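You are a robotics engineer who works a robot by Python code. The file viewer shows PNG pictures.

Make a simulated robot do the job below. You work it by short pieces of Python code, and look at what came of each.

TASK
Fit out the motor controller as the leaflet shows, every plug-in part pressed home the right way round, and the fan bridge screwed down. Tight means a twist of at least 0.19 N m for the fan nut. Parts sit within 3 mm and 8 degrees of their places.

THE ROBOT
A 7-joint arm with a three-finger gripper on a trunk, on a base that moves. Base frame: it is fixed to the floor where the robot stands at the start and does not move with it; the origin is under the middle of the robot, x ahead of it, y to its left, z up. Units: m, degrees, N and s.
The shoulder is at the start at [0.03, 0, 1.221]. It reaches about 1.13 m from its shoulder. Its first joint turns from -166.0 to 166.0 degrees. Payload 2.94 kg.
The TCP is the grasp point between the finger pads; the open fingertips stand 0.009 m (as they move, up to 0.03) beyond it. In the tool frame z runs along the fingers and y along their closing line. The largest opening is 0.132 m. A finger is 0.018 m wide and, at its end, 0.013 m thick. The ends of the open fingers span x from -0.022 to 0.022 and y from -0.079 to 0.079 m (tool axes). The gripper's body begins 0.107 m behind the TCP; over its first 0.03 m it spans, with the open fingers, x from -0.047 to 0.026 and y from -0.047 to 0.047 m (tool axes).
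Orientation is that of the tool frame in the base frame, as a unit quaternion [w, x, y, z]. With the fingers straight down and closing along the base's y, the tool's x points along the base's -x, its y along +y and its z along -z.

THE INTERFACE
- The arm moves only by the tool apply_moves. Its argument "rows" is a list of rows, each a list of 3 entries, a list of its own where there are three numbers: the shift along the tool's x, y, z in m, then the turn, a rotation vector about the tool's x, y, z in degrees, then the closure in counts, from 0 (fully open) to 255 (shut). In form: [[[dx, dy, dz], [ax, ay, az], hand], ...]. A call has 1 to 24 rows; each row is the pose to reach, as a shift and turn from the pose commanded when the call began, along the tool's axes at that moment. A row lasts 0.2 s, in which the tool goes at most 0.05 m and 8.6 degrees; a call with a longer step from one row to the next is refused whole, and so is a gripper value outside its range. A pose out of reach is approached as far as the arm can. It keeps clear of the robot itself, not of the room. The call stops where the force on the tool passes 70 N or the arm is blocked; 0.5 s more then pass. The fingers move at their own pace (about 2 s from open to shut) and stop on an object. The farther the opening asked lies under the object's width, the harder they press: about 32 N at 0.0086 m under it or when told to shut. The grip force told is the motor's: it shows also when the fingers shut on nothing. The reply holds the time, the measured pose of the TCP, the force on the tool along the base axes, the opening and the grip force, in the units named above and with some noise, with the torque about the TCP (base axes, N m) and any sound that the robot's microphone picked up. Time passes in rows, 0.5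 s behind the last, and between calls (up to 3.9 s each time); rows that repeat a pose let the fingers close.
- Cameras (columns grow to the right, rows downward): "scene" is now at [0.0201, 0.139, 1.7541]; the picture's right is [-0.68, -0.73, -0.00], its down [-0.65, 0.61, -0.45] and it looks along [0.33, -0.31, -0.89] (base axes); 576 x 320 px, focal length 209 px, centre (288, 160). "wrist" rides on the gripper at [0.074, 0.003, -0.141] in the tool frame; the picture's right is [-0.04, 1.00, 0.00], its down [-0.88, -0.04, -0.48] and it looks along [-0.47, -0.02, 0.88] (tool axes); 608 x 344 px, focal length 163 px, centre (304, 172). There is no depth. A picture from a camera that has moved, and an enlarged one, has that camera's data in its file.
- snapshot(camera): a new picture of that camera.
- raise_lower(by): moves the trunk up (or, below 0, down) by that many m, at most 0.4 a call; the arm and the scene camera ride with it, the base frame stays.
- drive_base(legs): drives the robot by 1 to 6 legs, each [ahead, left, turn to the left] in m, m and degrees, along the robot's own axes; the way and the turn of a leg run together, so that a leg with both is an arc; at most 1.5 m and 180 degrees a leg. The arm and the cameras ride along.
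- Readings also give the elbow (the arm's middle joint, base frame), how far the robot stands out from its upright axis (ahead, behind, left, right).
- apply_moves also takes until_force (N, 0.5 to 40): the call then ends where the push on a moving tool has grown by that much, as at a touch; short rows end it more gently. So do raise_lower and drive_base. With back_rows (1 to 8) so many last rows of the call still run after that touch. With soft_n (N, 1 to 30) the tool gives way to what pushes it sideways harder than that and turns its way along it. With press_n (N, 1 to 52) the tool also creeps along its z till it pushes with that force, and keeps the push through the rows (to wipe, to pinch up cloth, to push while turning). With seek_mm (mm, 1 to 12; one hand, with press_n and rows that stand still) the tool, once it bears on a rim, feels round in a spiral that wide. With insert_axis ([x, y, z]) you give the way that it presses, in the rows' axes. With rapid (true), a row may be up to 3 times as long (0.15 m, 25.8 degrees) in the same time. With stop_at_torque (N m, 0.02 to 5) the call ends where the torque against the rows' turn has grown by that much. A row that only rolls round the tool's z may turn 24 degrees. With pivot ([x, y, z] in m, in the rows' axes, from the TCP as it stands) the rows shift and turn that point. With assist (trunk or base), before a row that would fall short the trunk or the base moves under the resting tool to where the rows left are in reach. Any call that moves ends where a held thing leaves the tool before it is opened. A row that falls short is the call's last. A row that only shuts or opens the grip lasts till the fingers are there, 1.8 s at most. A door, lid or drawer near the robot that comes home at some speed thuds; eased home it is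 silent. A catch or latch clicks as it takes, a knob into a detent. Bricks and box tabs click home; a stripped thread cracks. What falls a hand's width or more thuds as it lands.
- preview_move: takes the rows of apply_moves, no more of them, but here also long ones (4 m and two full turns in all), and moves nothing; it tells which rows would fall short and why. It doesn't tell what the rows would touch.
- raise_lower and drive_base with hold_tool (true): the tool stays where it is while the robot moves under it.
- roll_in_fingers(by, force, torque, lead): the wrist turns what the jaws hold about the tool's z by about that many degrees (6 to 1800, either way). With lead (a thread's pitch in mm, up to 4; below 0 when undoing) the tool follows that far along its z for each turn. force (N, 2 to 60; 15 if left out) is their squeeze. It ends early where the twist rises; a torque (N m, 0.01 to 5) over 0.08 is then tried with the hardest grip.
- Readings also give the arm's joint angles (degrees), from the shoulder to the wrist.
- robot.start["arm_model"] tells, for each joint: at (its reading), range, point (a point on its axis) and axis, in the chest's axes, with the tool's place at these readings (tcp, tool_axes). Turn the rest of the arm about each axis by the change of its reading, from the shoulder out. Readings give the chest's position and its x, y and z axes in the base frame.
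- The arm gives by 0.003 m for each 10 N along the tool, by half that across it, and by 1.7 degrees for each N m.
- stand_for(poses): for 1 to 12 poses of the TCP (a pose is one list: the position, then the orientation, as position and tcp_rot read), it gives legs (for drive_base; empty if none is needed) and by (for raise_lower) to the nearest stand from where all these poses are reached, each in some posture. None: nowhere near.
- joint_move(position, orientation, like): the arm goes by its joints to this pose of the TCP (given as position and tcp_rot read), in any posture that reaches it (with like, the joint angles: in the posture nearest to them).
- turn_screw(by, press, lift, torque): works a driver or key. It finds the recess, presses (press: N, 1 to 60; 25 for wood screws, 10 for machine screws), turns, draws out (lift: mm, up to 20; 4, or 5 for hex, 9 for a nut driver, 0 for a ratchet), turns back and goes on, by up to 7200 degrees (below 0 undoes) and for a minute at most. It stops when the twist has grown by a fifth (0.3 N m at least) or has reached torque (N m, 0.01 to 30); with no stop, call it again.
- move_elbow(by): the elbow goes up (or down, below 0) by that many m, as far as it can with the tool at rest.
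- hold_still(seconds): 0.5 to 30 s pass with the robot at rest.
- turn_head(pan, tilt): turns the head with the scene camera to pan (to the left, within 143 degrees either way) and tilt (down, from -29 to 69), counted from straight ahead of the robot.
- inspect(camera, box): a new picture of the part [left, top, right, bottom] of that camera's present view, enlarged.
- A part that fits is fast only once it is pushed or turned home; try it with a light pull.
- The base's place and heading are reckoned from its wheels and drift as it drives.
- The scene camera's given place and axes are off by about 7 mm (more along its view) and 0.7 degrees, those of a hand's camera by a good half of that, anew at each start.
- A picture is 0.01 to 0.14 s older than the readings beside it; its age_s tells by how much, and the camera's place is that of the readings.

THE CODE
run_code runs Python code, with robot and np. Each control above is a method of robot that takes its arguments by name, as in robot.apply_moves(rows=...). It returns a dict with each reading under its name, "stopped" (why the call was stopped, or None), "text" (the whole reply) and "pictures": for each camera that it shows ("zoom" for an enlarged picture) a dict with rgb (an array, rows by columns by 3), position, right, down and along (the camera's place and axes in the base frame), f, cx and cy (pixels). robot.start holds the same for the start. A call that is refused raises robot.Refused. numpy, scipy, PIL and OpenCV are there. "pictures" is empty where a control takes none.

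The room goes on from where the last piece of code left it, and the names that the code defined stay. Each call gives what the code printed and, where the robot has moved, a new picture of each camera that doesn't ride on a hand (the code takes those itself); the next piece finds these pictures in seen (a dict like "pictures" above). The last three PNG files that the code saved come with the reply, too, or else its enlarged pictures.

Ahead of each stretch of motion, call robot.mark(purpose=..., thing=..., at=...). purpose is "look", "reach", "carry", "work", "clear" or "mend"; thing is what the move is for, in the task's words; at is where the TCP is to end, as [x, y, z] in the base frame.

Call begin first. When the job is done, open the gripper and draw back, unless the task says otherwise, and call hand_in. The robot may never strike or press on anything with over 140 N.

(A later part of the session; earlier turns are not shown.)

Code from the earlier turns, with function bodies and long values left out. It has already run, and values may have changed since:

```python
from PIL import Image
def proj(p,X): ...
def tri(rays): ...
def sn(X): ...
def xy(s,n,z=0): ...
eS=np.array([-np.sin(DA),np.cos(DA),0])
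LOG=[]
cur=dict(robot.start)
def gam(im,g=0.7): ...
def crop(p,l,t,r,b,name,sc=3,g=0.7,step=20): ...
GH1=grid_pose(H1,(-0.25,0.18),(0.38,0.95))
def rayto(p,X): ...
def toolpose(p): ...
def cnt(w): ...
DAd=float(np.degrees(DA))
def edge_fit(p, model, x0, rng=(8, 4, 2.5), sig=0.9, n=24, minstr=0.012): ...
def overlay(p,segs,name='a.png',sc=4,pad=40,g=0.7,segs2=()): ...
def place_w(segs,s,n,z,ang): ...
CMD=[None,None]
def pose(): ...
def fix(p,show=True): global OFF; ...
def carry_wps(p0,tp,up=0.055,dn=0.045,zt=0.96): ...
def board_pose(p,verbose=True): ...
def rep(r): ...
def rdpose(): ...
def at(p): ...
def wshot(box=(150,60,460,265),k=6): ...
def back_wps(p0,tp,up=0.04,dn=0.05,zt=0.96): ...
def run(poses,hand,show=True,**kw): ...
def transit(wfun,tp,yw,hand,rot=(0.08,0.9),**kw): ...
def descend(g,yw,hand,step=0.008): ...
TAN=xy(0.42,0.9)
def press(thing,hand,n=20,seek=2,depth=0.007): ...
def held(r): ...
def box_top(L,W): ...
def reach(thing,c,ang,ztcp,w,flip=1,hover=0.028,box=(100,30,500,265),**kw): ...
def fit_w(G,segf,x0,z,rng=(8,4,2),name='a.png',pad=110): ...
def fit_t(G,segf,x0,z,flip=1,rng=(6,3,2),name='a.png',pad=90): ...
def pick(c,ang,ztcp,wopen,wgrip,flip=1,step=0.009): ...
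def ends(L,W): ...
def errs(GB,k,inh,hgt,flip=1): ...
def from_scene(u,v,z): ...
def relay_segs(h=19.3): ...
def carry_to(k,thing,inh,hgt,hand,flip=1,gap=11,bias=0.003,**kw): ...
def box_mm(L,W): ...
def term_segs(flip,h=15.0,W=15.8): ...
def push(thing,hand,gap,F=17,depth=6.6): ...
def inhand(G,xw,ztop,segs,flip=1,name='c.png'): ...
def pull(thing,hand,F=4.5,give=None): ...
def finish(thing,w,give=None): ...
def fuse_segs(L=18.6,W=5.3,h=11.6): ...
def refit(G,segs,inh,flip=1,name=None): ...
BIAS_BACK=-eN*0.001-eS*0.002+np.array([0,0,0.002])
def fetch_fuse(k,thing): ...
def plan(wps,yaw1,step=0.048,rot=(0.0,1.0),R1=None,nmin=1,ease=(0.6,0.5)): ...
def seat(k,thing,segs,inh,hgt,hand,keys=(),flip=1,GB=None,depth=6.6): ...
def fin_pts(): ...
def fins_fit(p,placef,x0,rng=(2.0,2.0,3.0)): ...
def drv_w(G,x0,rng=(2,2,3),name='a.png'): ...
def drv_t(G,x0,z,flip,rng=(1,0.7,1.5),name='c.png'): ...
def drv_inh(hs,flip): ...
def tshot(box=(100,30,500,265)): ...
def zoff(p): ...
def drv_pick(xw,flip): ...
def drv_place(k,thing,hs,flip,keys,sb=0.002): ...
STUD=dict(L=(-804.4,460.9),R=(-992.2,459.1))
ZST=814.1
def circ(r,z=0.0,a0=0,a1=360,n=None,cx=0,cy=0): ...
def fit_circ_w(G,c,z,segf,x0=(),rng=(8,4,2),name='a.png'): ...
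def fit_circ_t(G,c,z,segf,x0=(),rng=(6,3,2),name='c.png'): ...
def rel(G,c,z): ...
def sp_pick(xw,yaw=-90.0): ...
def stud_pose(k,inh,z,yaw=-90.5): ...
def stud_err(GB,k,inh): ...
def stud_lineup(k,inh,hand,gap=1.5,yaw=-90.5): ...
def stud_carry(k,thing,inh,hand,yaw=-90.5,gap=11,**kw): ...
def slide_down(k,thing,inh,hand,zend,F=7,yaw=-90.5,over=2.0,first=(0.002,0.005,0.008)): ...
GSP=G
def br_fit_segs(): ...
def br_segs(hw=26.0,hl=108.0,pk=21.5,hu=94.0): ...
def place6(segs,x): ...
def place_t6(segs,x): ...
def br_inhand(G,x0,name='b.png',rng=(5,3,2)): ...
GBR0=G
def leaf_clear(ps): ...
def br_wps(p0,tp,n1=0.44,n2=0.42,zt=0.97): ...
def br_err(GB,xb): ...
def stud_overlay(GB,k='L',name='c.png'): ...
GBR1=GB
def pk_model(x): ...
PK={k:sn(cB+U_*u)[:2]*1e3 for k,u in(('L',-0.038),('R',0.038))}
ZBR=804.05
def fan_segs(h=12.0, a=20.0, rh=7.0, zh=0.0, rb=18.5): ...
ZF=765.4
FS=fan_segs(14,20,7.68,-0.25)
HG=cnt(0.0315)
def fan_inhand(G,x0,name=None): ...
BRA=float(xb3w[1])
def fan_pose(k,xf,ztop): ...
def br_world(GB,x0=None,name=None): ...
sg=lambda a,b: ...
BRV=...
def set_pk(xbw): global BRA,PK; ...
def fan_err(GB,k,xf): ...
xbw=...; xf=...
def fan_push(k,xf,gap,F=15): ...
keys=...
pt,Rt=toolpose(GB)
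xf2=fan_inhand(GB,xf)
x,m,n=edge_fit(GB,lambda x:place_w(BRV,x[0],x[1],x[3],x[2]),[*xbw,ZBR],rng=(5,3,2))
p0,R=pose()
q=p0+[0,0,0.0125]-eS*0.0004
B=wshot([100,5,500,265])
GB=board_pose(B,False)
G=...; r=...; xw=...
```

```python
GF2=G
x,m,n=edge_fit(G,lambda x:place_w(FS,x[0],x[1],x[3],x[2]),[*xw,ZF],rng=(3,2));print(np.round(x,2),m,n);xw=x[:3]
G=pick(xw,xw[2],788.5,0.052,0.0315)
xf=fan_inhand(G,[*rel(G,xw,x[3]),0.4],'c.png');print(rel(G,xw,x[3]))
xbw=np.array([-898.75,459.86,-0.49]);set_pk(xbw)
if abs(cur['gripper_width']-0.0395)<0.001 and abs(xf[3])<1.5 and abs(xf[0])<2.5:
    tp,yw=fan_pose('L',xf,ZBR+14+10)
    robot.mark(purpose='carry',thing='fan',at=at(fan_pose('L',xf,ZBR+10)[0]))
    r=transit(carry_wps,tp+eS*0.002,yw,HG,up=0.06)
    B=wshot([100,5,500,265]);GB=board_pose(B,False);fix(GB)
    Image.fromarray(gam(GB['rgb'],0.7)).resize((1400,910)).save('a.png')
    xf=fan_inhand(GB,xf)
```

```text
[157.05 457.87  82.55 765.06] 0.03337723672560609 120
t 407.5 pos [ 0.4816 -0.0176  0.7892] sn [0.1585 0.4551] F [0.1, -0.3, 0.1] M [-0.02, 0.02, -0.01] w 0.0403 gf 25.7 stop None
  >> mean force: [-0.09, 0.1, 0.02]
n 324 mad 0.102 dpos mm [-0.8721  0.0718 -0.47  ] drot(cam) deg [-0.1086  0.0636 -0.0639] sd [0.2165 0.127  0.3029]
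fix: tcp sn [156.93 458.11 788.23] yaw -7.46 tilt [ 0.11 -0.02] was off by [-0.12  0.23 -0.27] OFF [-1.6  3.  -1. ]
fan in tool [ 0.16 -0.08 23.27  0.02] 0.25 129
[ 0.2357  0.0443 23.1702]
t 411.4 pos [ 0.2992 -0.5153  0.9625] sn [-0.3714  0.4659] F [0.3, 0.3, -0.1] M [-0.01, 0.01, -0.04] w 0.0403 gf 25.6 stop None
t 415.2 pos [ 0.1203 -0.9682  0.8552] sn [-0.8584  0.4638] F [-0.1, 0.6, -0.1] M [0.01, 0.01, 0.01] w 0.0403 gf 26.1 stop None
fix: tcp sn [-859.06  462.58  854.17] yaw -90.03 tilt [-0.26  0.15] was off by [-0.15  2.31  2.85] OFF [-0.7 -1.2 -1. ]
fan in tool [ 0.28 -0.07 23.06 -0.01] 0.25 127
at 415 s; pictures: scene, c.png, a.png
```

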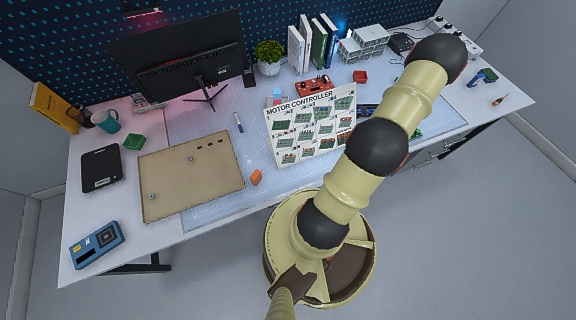

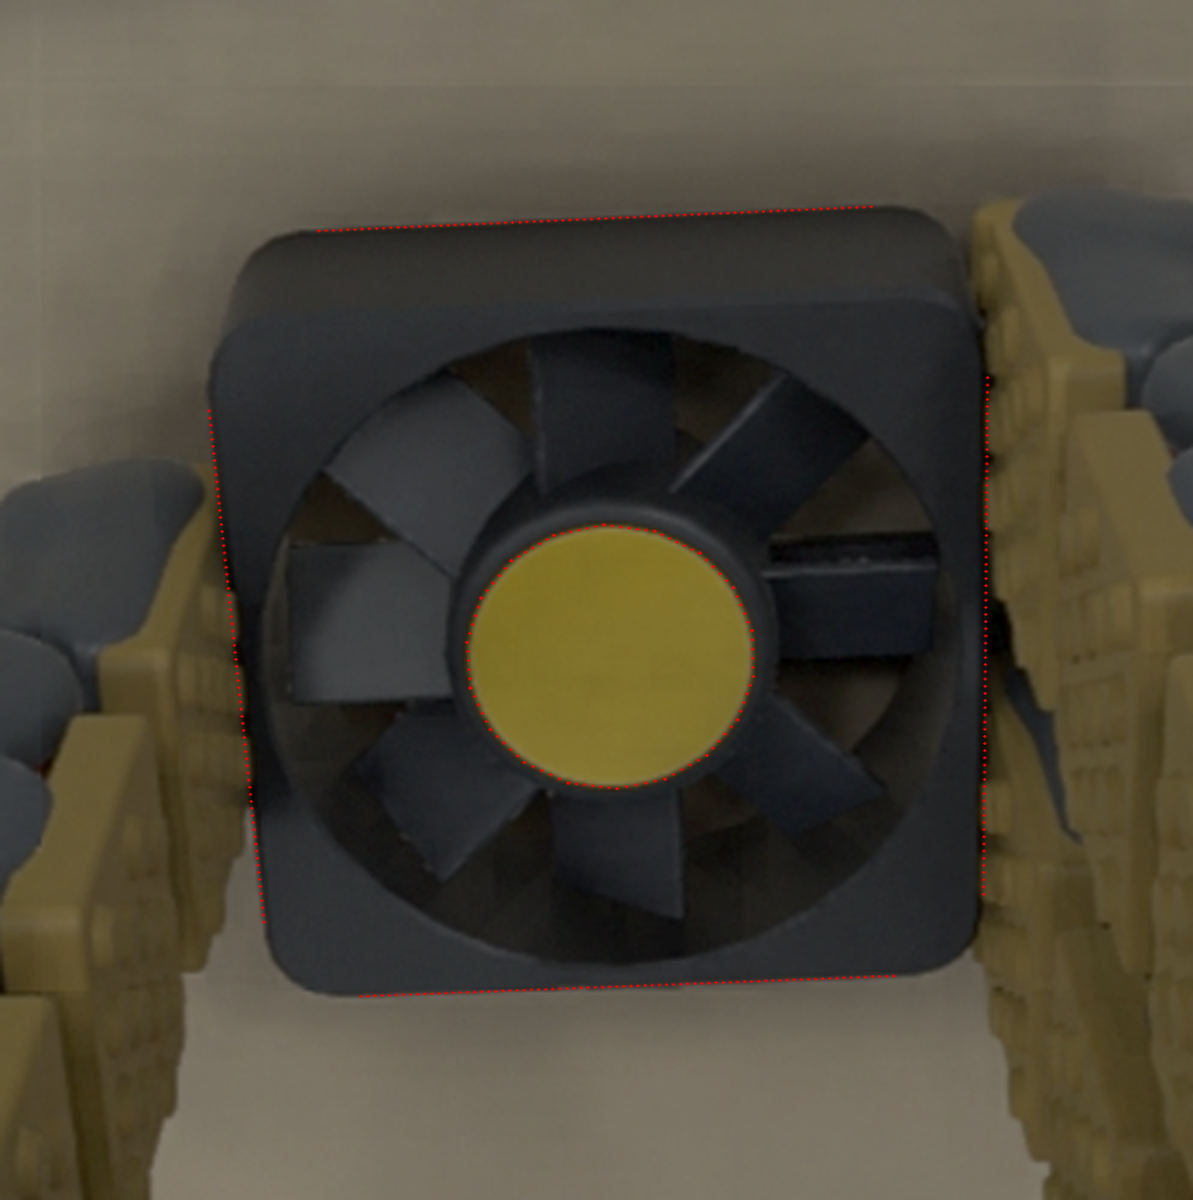

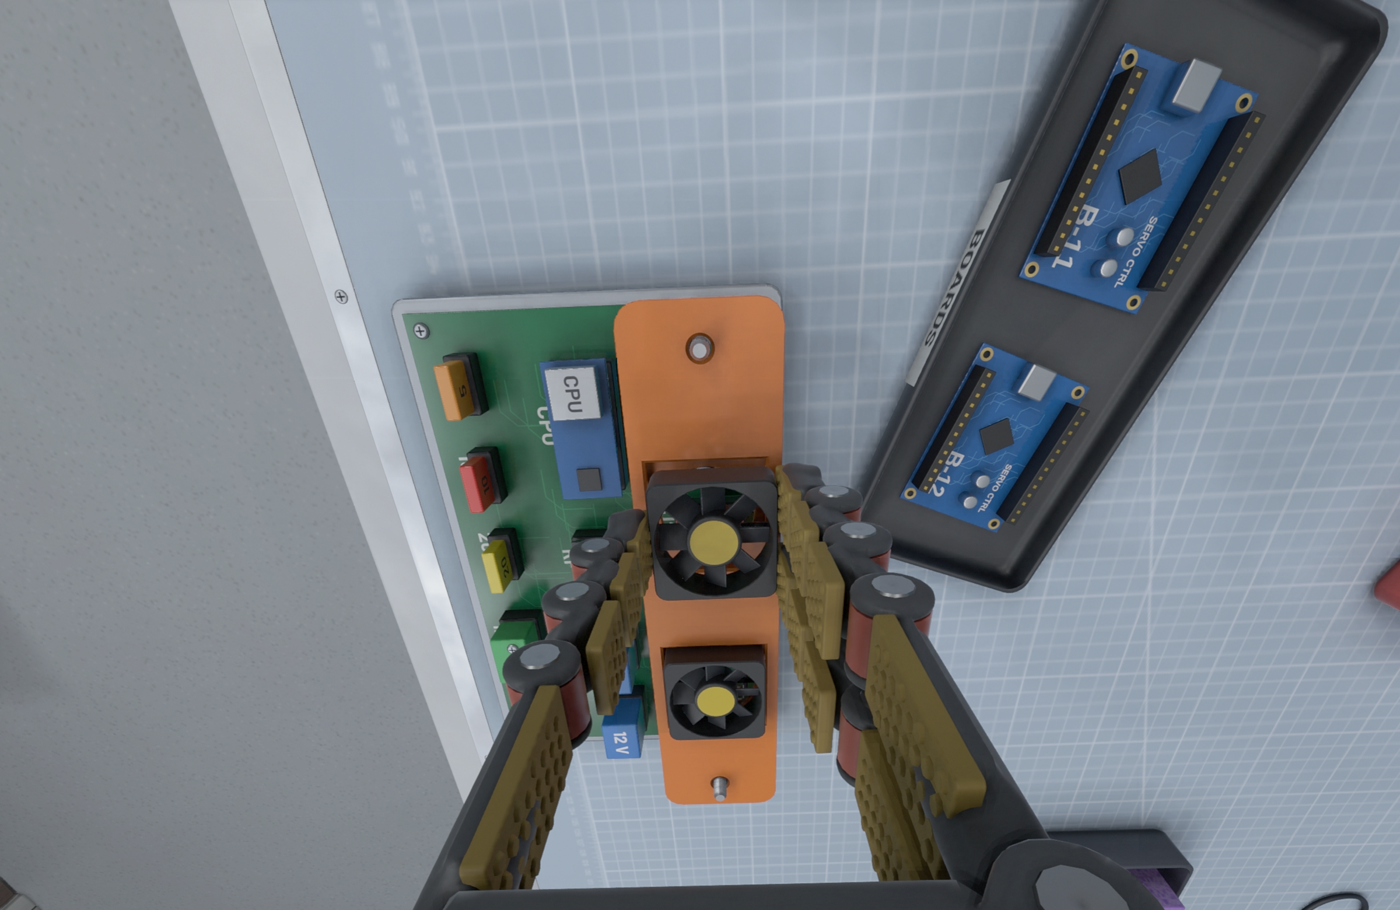

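```python
BRV=[sg((u0,v),(u1,v)) for v in(-26.17,26.17) for u0,u1 in((-98,-80),(-80,-62),(15,50),(50,98))]+[sg((u,-15),(u,15)) for u in(-108.27,108.27)]+circ(4.45,cx=-94,a0=90,a1=270)
xbw=br_world(GB,xbw,name='b.png');set_pk(xbw);fan_err(GB,'L',xf)
GFL=GB
if abs(xbw[0]+898.5)<1 and abs(xbw[1]-459.8)<1:
    tp,yw=fan_pose('L',xf,ZBR+14+1.8);d=tp-pose()[0];comp=TAN*0.0006 if d@TAN>0.0003 else 0*TAN
    descend(tp+comp,yw,HG,step=0.005)
    B=wshot([100,5,500,265]);GB=board_pose(B,False);fix(GB);xf=fan_inhand(GB,xf);xbw=br_world(GB,xbw);set_pk(xbw);e=fan_err(GB,'L',xf)
    if np.hypot(e[0],e[1])<1.2 and abs(e[3])<1:
        CMD[0]=CMD[0]-eS*0.0004   # the last fan ended a little to the right
        r=fan_push('L',xf,e[2],F=15);print(r.get('heard'))
        c0=pose()[0]
        B=wshot([100,5,500,265]);GB=board_pose(B,False);print(sn(toolpose(GB)[0])*1e3,sn(c0)*1e3);xf2=fan_inhand(GB,xf);xbw2=br_world(GB,xbw);e2=fan_err(GB,'L',xf2)
    crop(GB,1020,700,1420,1120,'c.png',sc=3)
```

```text
bridge [-898.97  459.81   -0.52] 0.25 169
fan err s,n,gap,ang [ 2.02  2.44 13.06  0.5 ]
t 416.4 pos [ 0.1174 -0.9701  0.8432] sn [-0.8612  0.4618] F [0.0, -0.4, -0.6] M [0.02, 0.0, -0.04] w 0.0403 gf 25.5 stop None
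fix: tcp sn [-861.02  460.66  843.22] yaw -90.55 tilt [-0.13 -0.06] was off by [0.22 0.44 0.31] OFF [ 0.2 -1.1  0. ]
fan in tool [ 0.26 -0.06 23.08  0.1 ] 0.24 128
bridge [-898.98  459.84   -0.52] 0.25 175
fan err s,n,gap,ang [ 0.13  0.38  2.09 -0.13]
t 418.3 pos [ 0.1181 -0.9682  0.8379] sn [-0.8592  0.4617] F [-0.4, 3.9, 13.6] M [0.08, -0.06, 0.04] w 0.0403 gf 26.2 stop None
None
[-860.8701  460.0007  837.4184] [-861.2395  460.246   830.1285]
fan in tool [-0.02 -0.08 23.58  0.04] 0.25 129
bridge [-899.15  460.03   -0.52] 0.24 180
fan err s,n,gap,ang [ 0.02 -0.22 -4.21 -0.08]
at 418 s; pictures: scene, b.png, c.png
```

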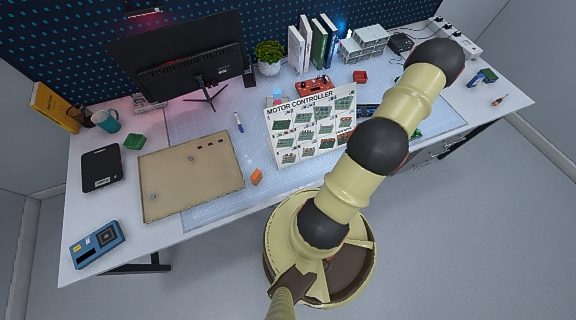

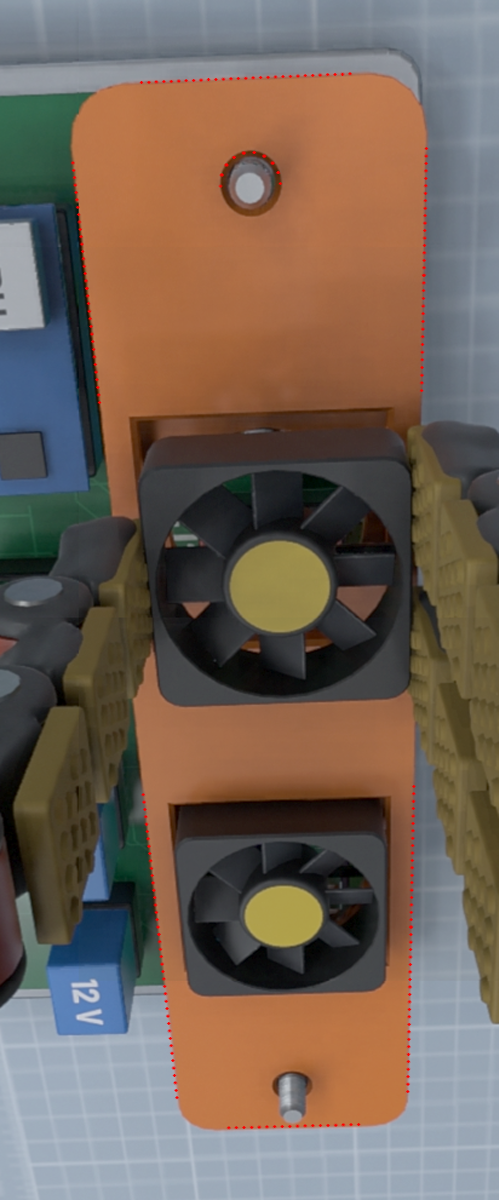

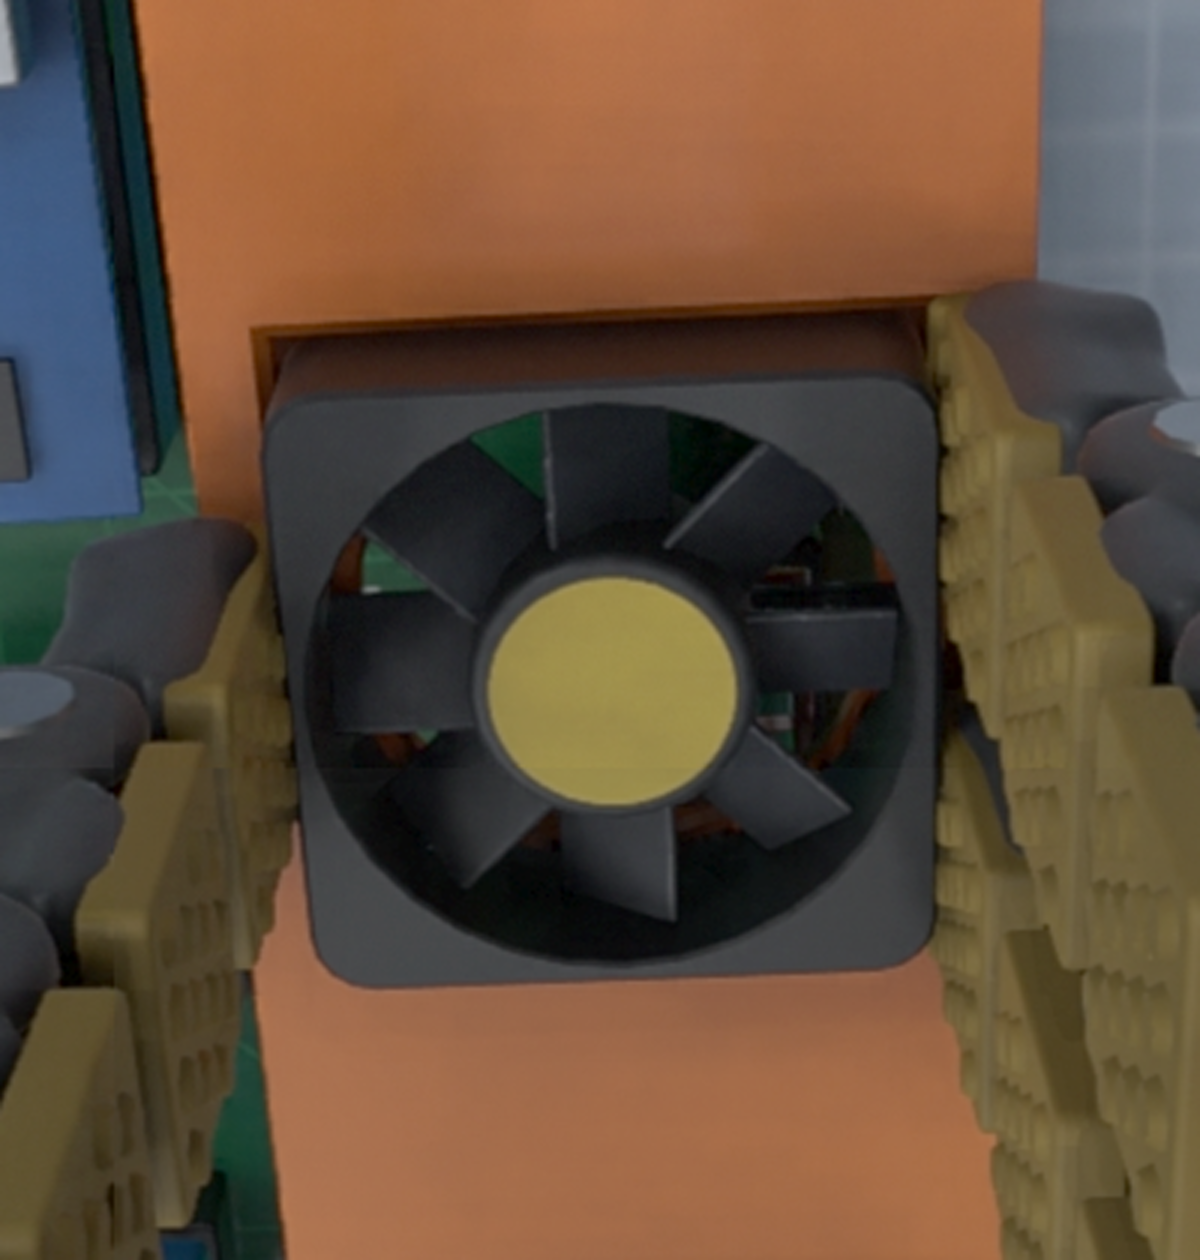

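```python
GFL2=GB
for k in 'LR':
    for g_ in (GFL,GB):
        fit_circ_w(g_,STUD[k],ZST,lambda r:circ(r),x0=(2.0,),rng=(4,2.5,2),name=None)
def nut_segs(r=12.0,rh=3.5): return circ(r)+circ(rh)
x2=fit_circ_w(GF2,(311,522),765.3,lambda rh:circ(rh),x0=(3.3,),rng=(12,6,3,2),name='a.png')
x1=fit_circ_w(GBR0,(123.2,648.5),765.3,lambda rh:circ(rh),x0=(3.3,),rng=(12,6,3,2),name=None)
overlay(GBR0,place_w(circ(x1[2])+circ(12)+circ(12,-14,a0=60,a1=260),x1[0],x1[1],765.3,0),'b.png',pad=50,sc=6)
q=proj(GB,xy(STUD['R'][0]*1e-3,STUD['R'][1]*1e-3,0.81));crop(GBR1,1180,1260,1300,1370,'c.png',sc=10);
```

```text
fit [-804.32  460.83    2.02] 0.01 54
fit [-804.35  460.84    2.02] 0.02 54
fit [-992.61  459.13    2.  ] 0.05 54
fit [-992.6   459.16    1.96] 0.16 54
fit [310.3  521.13   3.26] 0.24 54
fit [123.25 648.23   3.34] 0.2 50
at 418 s; pictures: a.png, b.png, c.png
```

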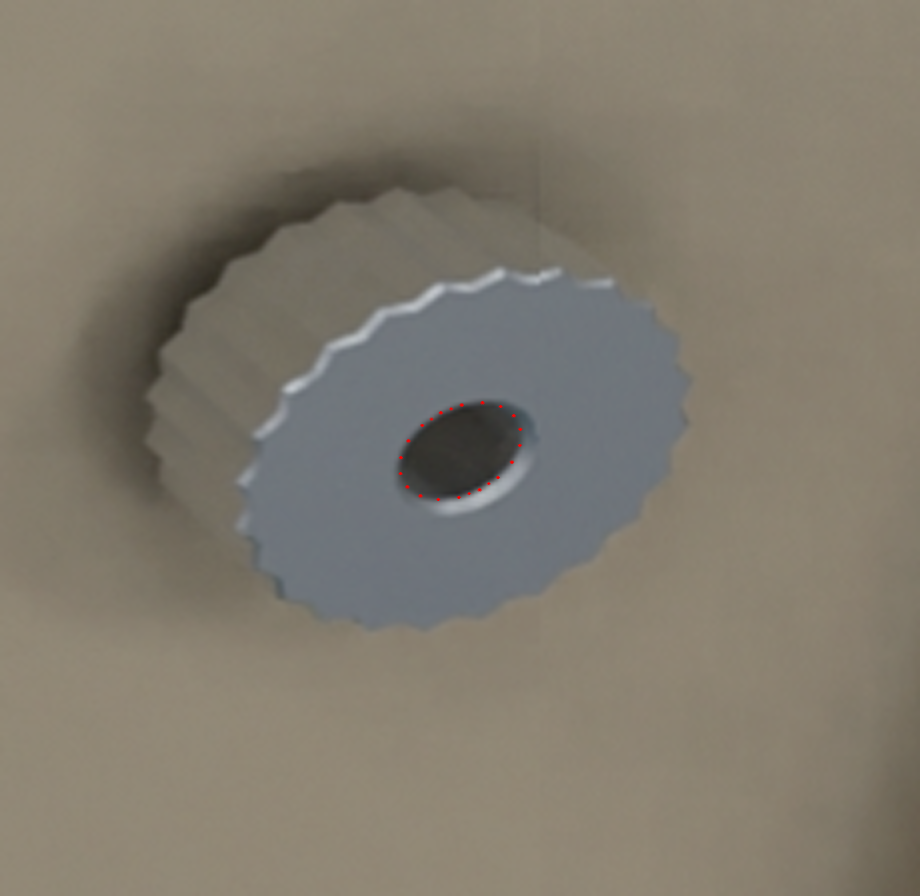

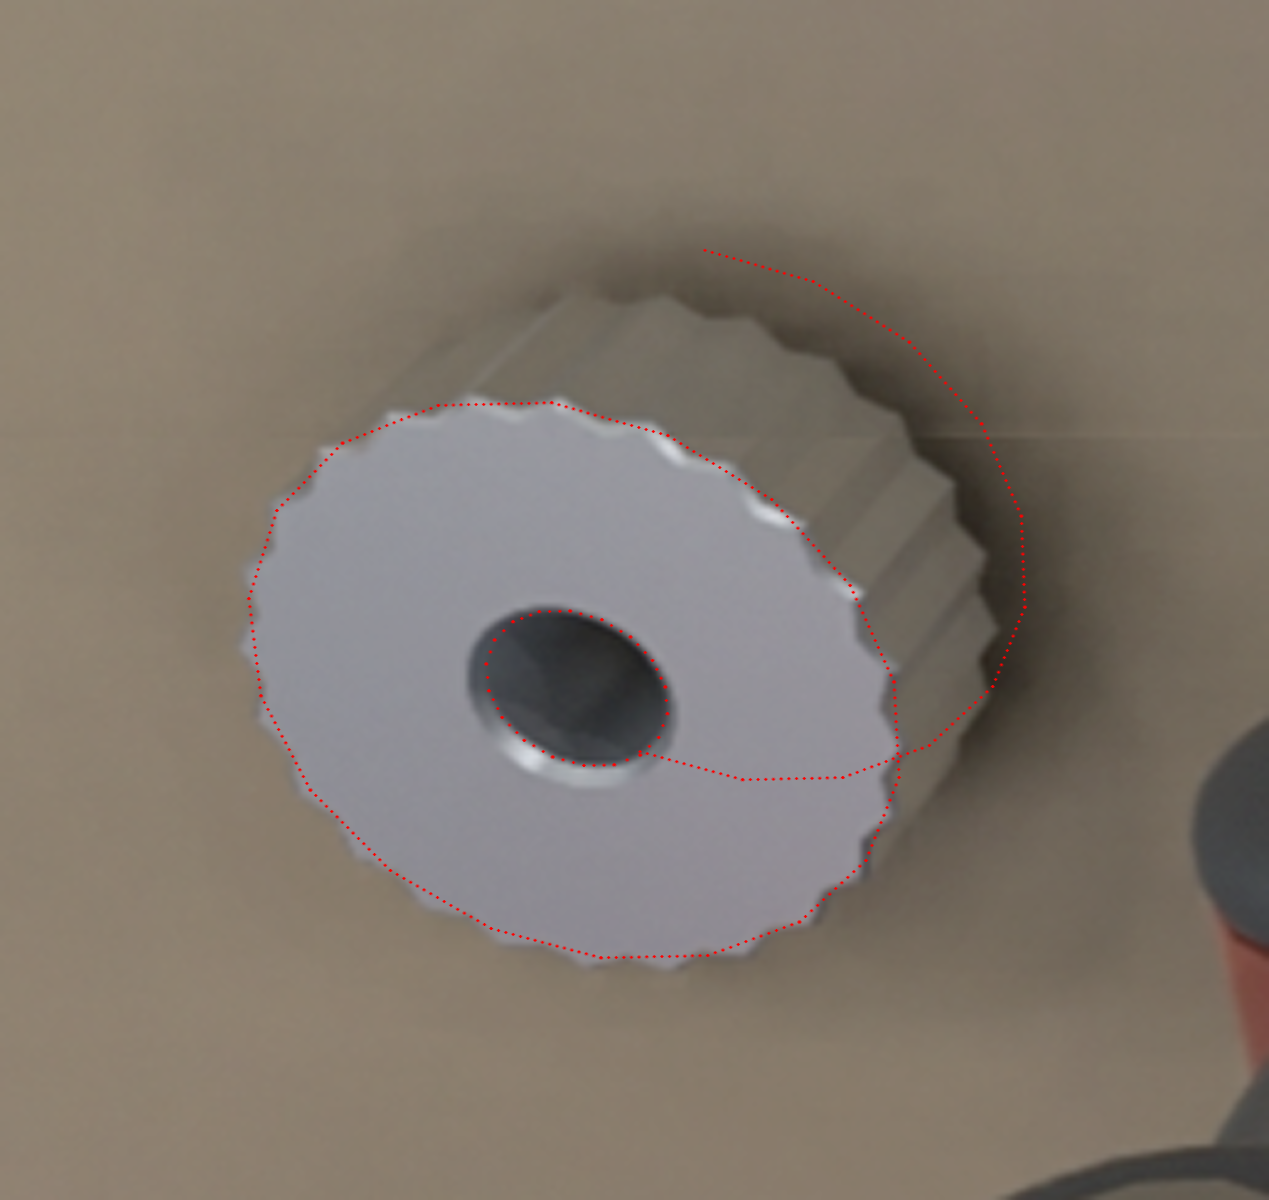

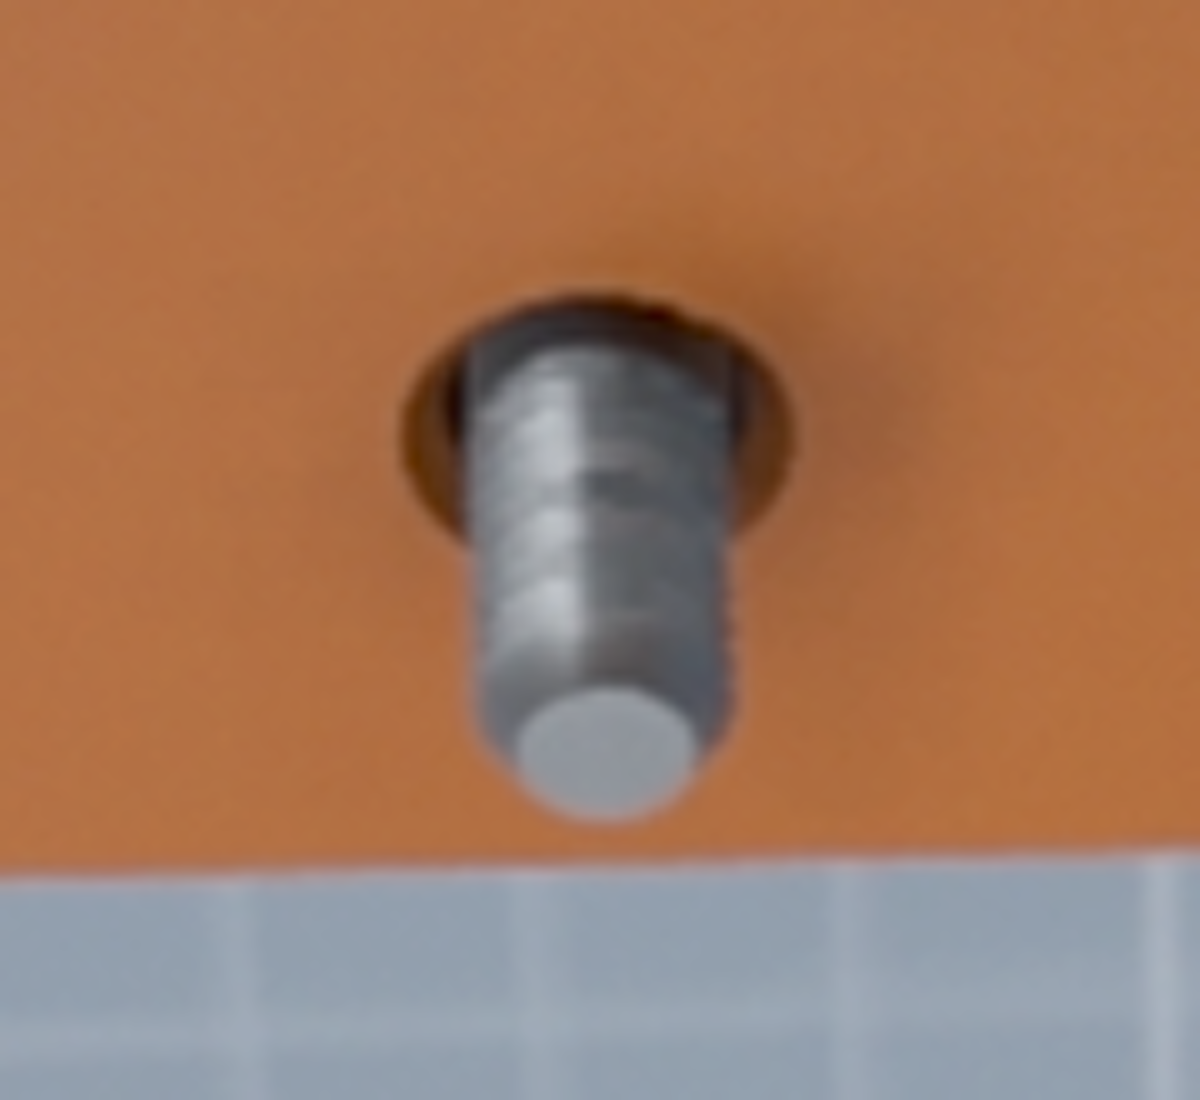

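```python
STUD['L']=(-804.35,460.85);STUD['R']=(-992.4,459.12)
def star(ro,ri,ph,z=0.0,N=24,sel=None):
    a=np.radians(ph+np.arange(2*N+1)*180/N);r=np.where(np.arange(2*N+1)%2==0,ro,ri)
    P=np.stack([r*np.cos(a),r*np.sin(a),np.full(2*N+1,z)],1)*1e-3
    S=[np.array([P[i]+(P[i+1]-P[i])*0.15,P[i]+(P[i+1]-P[i])*0.85]) for i in range(2*N)]
    if sel is not None:
        am=np.degrees((a[:-1]+a[1:])/2);S=[s for s,t in zip(S,am) if abs((t-sel[0]+180)%360-180)<sel[1]]
    return S
def view_dir(G,c):
    # direction (deg, part frame with ang=0) from the part toward the camera
    d=sn(G['position'])[:2]*1e3-np.array(c[:2]);return np.degrees(np.arctan2(d[1],-d[0]))
def nut_one(G,c,z,name=None):
    best=None;vd=view_dir(G,c)
    for ph in (0,4,8,11):
        f=lambda x:place_w(star(x[3],x[3]-0.8,x[2],sel=(vd+180,100)),x[0],x[1],z,0)+place_w(circ(x[4],a0=vd-70,a1=vd+70),x[0],x[1],z,0)
        x,m,n=edge_fit(G,f,[c[0],c[1],ph,12,3.7],rng=(4,3,2))
        if best is None or m<best[1]: best=(x,m,n,f)
    x,m,n,f=best;print(np.round(x,2),round(m,2),n)
    if name: overlay(G,f(x)+place_w(star(x[3],x[3]-0.8,x[2],-12,sel=(vd,70)),x[0],x[1],z,0),name,pad=50,sc=6)
    return x
rays=[]
for nm,g_ in (('GBR0',GBR0),('GF2',GF2),('GH1',GH1),('GSP',GSP)):
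    q=proj(g_,xy(0.1232,0.6484,0.7653));print(nm,q,g_['rgb'].shape)
    if 40<q[0]<g_['rgb'].shape[1]-40 and 30<q[1]<g_['rgb'].shape[0]-30:
        x=nut_one(g_,(123.3,648.6),765.3,{'GBR0':'a.png','GF2':'b.png'}.get(nm));rays.append(rayto(g_,xy(x[0]*1e-3,x[1]*1e-3,0.7653)))
print(tri(rays[:2]))
x2=nut_one(GF2,(310.8,521.6),765.3,'c.png')
```

```text
GBR0 [ 757.3029 1007.8891] (1560, 2400, 3)
Traceback (most recent call last):
  File "code112", line 25, in <module>
    x=nut_one(g_,(123.3,648.6),765.3,{'GBR0':'a.png','GF2':'b.png'}.get(nm));rays.append(rayto(g_,xy(x[0]*1e-3,x[1]*1e-3,0.7653)))
  File "code112", line 16, in nut_one
    x,m,n=edge_fit(G,f,[c[0],c[1],ph,12,3.7],rng=(4,3,2))
          ~~~~~~~~^^^^^^^^^^^^^^^^^^^^^^^^^^^^^^^^^^^^^^^
  File "code27", line 28, in edge_fit
    s=least_squares(res,x,loss='cauchy',f_scale=0.6,x_scale='jac');x=s.x
  File "code27", line 27, in res
    S=model(x);return np.array([(proj(p,S[i][0]+(S[i][1]-S[i][0])*f_)-c)@nr for i,f_,c,nr in obs])
                                        ~^^^
IndexError: list index out of range
at 418 s; pictures: none, as the robot has not moved
```

```python
def star(ro,ri,ph,z=0.0,N=24,sel=None):
    a=np.radians(ph+np.arange(2*N+1)*180/N);r=np.where(np.arange(2*N+1)%2==0,ro,ri)
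    P=np.stack([r*np.cos(a),r*np.sin(a),np.full(2*N+1,z)],1)*1e-3
    S=[np.array([P[i]+(P[i+1]-P[i])*0.15,P[i]+(P[i+1]-P[i])*0.85]) for i in range(2*N)]
    if sel is not None:
        am=7.5+(np.arange(2*N)+.5)*180/N;S=[s for s,t in zip(S,am) if abs((t-sel[0]+180)%360-180)<sel[1]]
    return S
rays=[]
for nm,g_ in (('GBR0',GBR0),('GF2',GF2),('GH1',GH1),('GSP',GSP)):
    q=proj(g_,xy(0.1232,0.6484,0.7653));print(nm,q,g_['rgb'].shape)
    if 40<q[0]<g_['rgb'].shape[1]-40 and 30<q[1]<g_['rgb'].shape[0]-30:
        x=nut_one(g_,(123.3,648.6),765.3,{'GBR0':'a.png','GF2':'b.png'}.get(nm));rays.append(rayto(g_,xy(x[0]*1e-3,x[1]*1e-3,0.7653)))
print(tri(rays[:2]))
x2=nut_one(GF2,(310.8,521.6),765.3,'c.png')
```

```text
GBR0 [ 757.3029 1007.8891] (1560, 2400, 3)
[122.99 648.53  18.15  12.29   3.67] 0.14 102
GF2 [1201.6999 1494.5289] (1560, 2400, 3)
[122.91 648.03  18.04  12.48   3.33] 0.18 96
GH1 [1603.0597  488.3833] (1470, 2940, 3)
[122.97 648.63   3.09  12.41   3.31] 0.14 102
GSP [1415.4537  841.1581] (1410, 2400, 3)
[122.52 649.14  -5.27  11.33   4.23] 0.45 59
(array([ 0.649 , -0.1213,  0.7648]), [4.3564633500289524e-05, 4.356463350038086e-05])
[310.44 521.31   1.84  12.54   3.42] 0.1 99
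at 418 s; pictures: a.png, b.png, c.png
```

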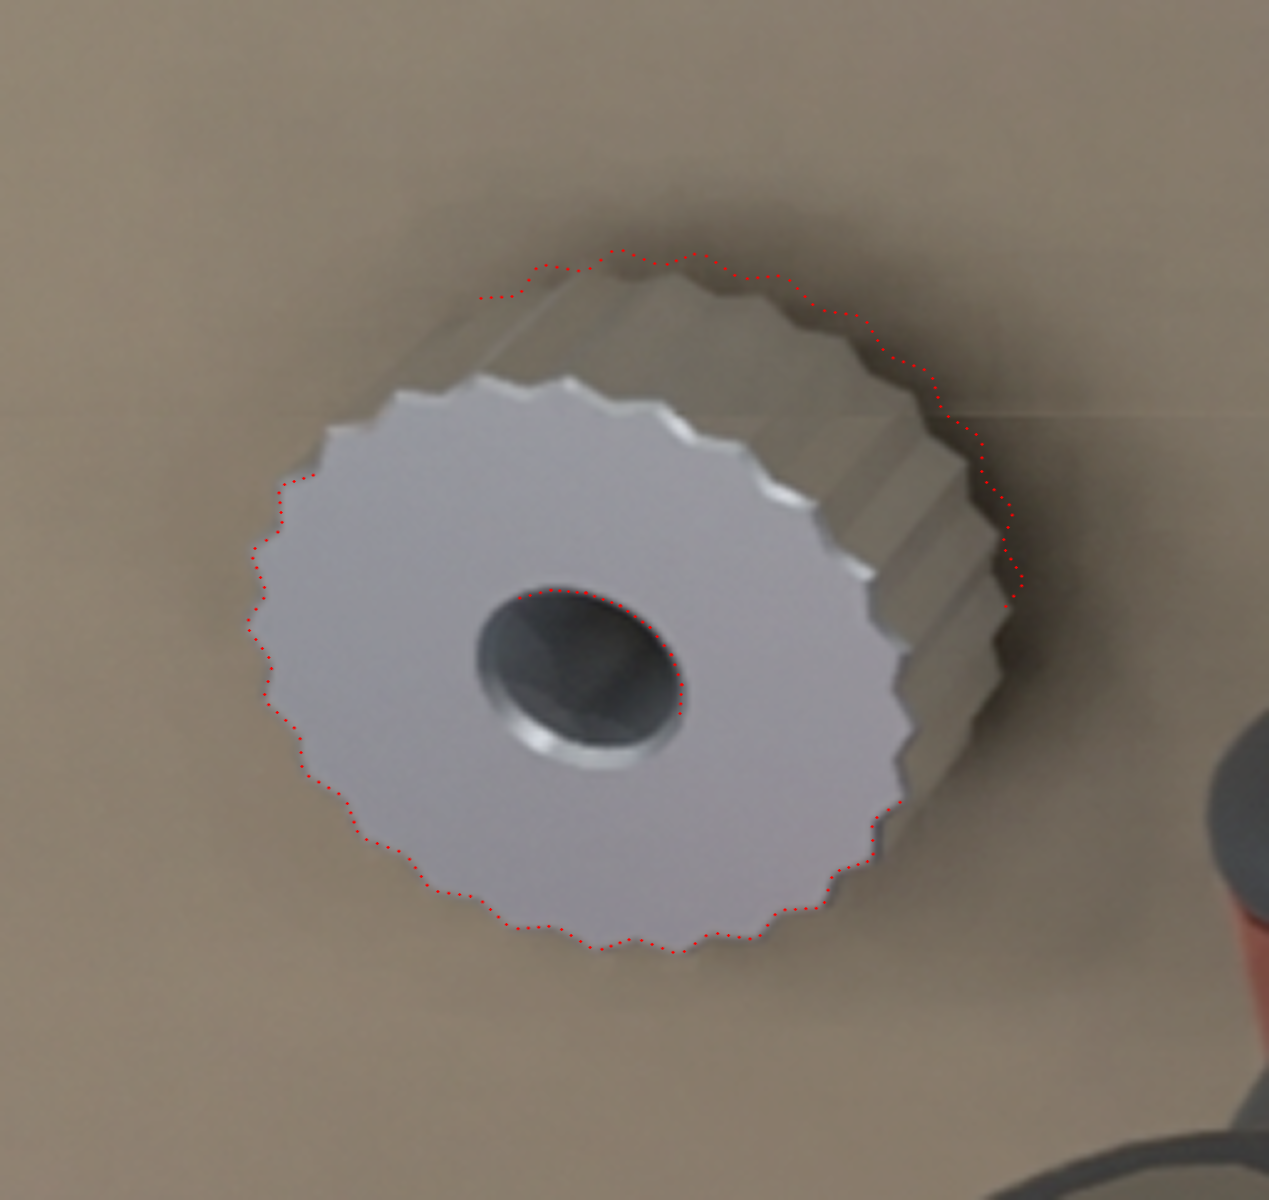

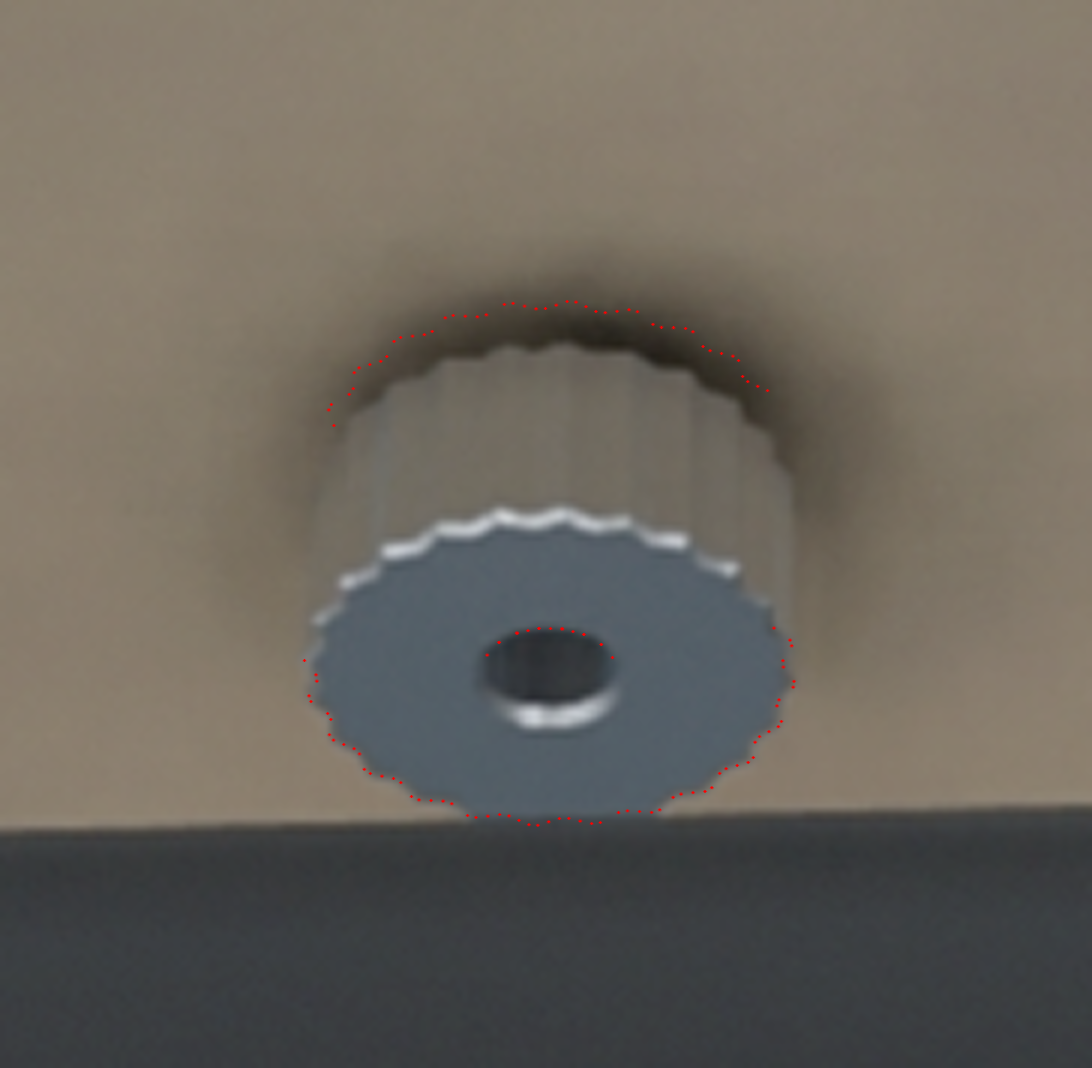

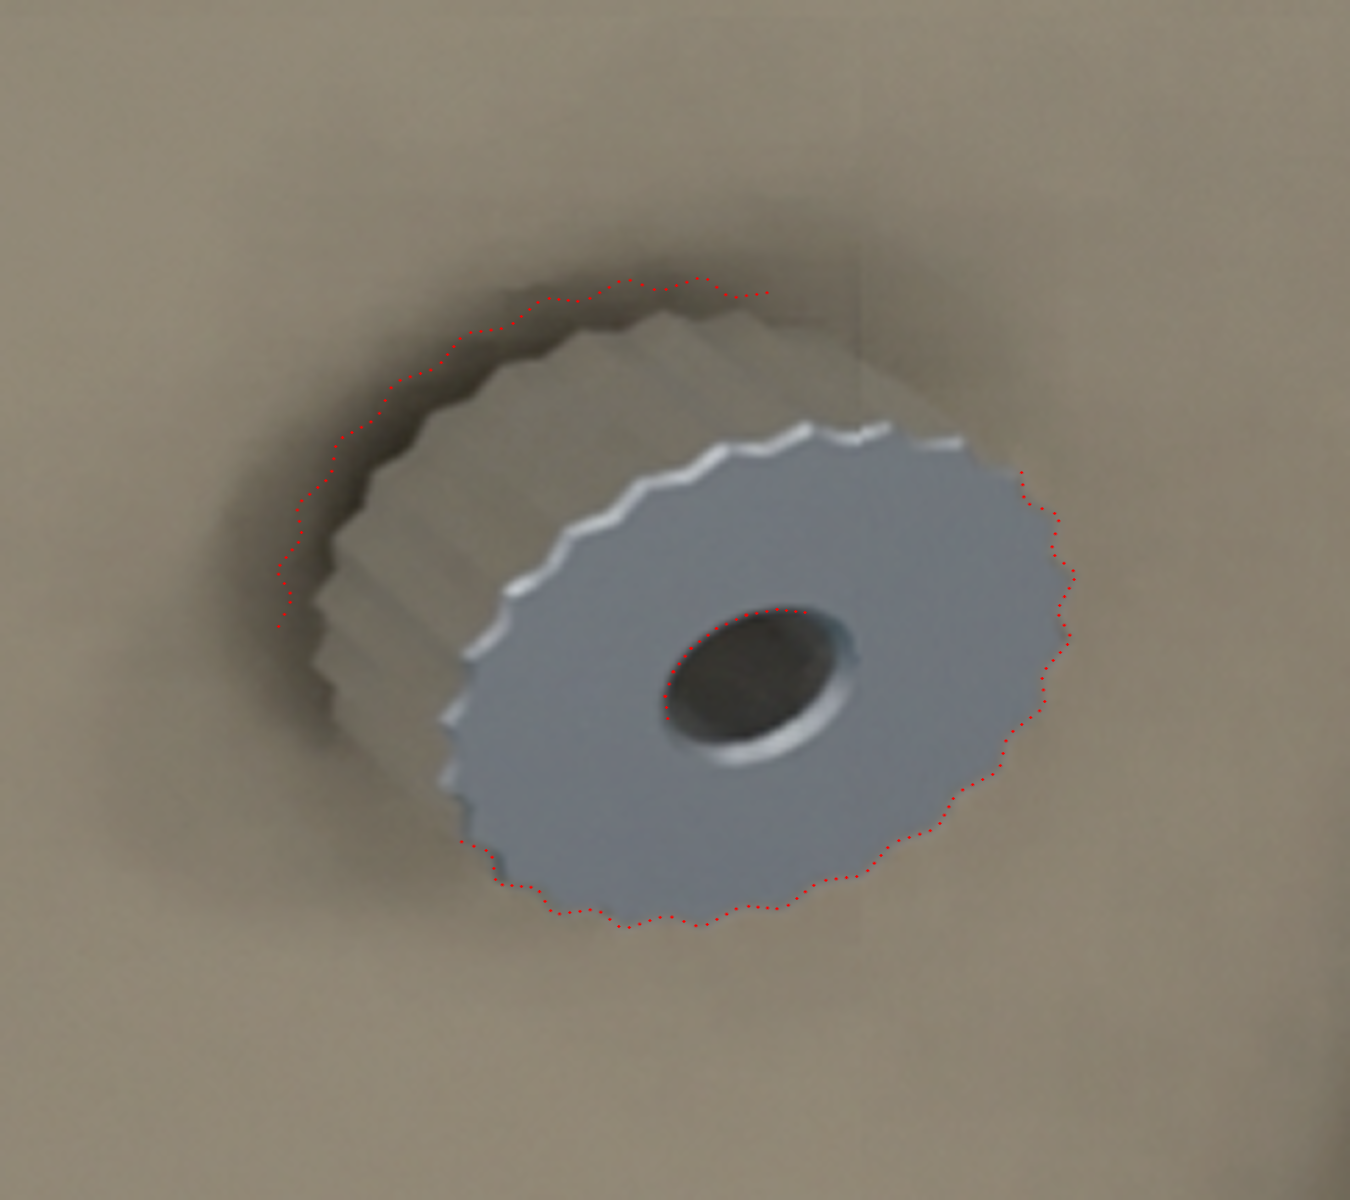

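```python
ZN=765.1;NUT={2:(310.4,521.3),1:(123.0,648.55)}
p0,R=pose();q=p0+[0,0,0.0068];robot.mark(purpose='clear',thing='fan',at=at(q))
r=run([(q,R),(q,R)],[HG,cnt(0.052)])
B=wshot([100,5,500,265]);GB=board_pose(B,False);fix(GB);GFL3=GB
xfw=fit_w(GB,lambda:FS,[*PK['L'],BRA],ZBR+10.1,rng=(5,3,2),name=None);xbw=br_world(GB,xbw);set_pk(xbw);print(PK)
crop(GB,900,400,1500,1450,'c.png',sc=1.2)
if r['gripper_width']>0.048:
    g=xy(NUT[2][0]*1e-3,NUT[2][1]*1e-3,0.7866);robot.mark(purpose='reach',thing='fan nut',at=at(g))
    r=transit(back_wps,g+[0,0,0.028]+BIAS_BACK,DAd+97,lambda n:[cnt(0.052)]*5+[cnt(0.038)]*(n-5),up=0.045,rot=(0.1,0.92))
    G=tshot((100,5,500,265));Image.fromarray(gam(G['rgb'],0.7)).resize((1400,910)).save('a.png')
    xn=nut_one(G,NUT[2],ZN,'b.png');print(r['text'])
```

```text
t 419.4 pos [ 0.1196 -0.9681  0.8389] sn [-0.8585  0.4631] F [0.8, 0.4, -0.2] M [-0.02, 0.0, -0.01] w 0.052 gf 0.1 stop None
fix: tcp sn [-860.33  460.76  837.42] yaw -90.56 tilt [-0.03 -0.09] was off by [0.91 0.52 0.49] OFF [-1.8 -2.3 -1.5]
fit [-860.93  460.3    -0.56] 0.26 129
bridge [-899.11  460.     -0.48] 0.27 178
{'L': array([-861.116 ,  460.3128]), 'R': array([-937.1133,  459.6784])}
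t 423.1 pos [ 0.352  -0.3935  0.9588] sn [-0.2388  0.4709] F [-0.1, 0.4, 0.6] M [-0.01, 0.02, -0.01] w 0.038 gf 0.0 stop None
t 427.3 pos [0.5902 0.1031 0.813 ] sn [0.3104 0.5124] F [0.4, 0.6, -0.7] M [0.03, -0.01, 0.03] w 0.038 gf 0.1 stop None
no grid few points 6
fix: tcp sn [308.6  516.94 812.18] yaw 97.17 tilt [-0.12  0.2 ] was off by [ 0.2  -3.36 -4.42] OFF [-1.8  4.5 -0.8]
[309.99 521.44   2.03  12.31   3.51] 0.2 99
time_s: 427.3
position: [0.5902, 0.1031, 0.813]
tcp_rot: [0.0, -0.615, 0.789, -0.002]
contact_force: [0.4, 0.6, -0.7]
moment: [0.03, -0.01, 0.03]
gripper_width: 0.038
finger_force: 0.1
joint angles: [-32.4, 38.8, 28.5, 67.4, -0.1, 45.0, -43.4]
elbow: [0.3134, -0.0708, 1.3462]
joints allow a turn about the tool's z of: [210.0, -120.0]
trunk travel left (down, up): [-0.185, 0.355]
robot x, y, heading: [-0.0251, -0.2668, 0.1]
stands out: [0.68, 0.271, 0.434, 0.27]
chest position: [-0.0186, -0.2642, 1.122]
chest axes: [[1.0, -0.0002, -0.0053], [0.0002, 1.0, -0.0039], [0.0053, 0.0039, 1.0]]
head pan, tilt: [-43.1, 62.9]
at 427 s; pictures: scene, c.png, a.png, b.png
```

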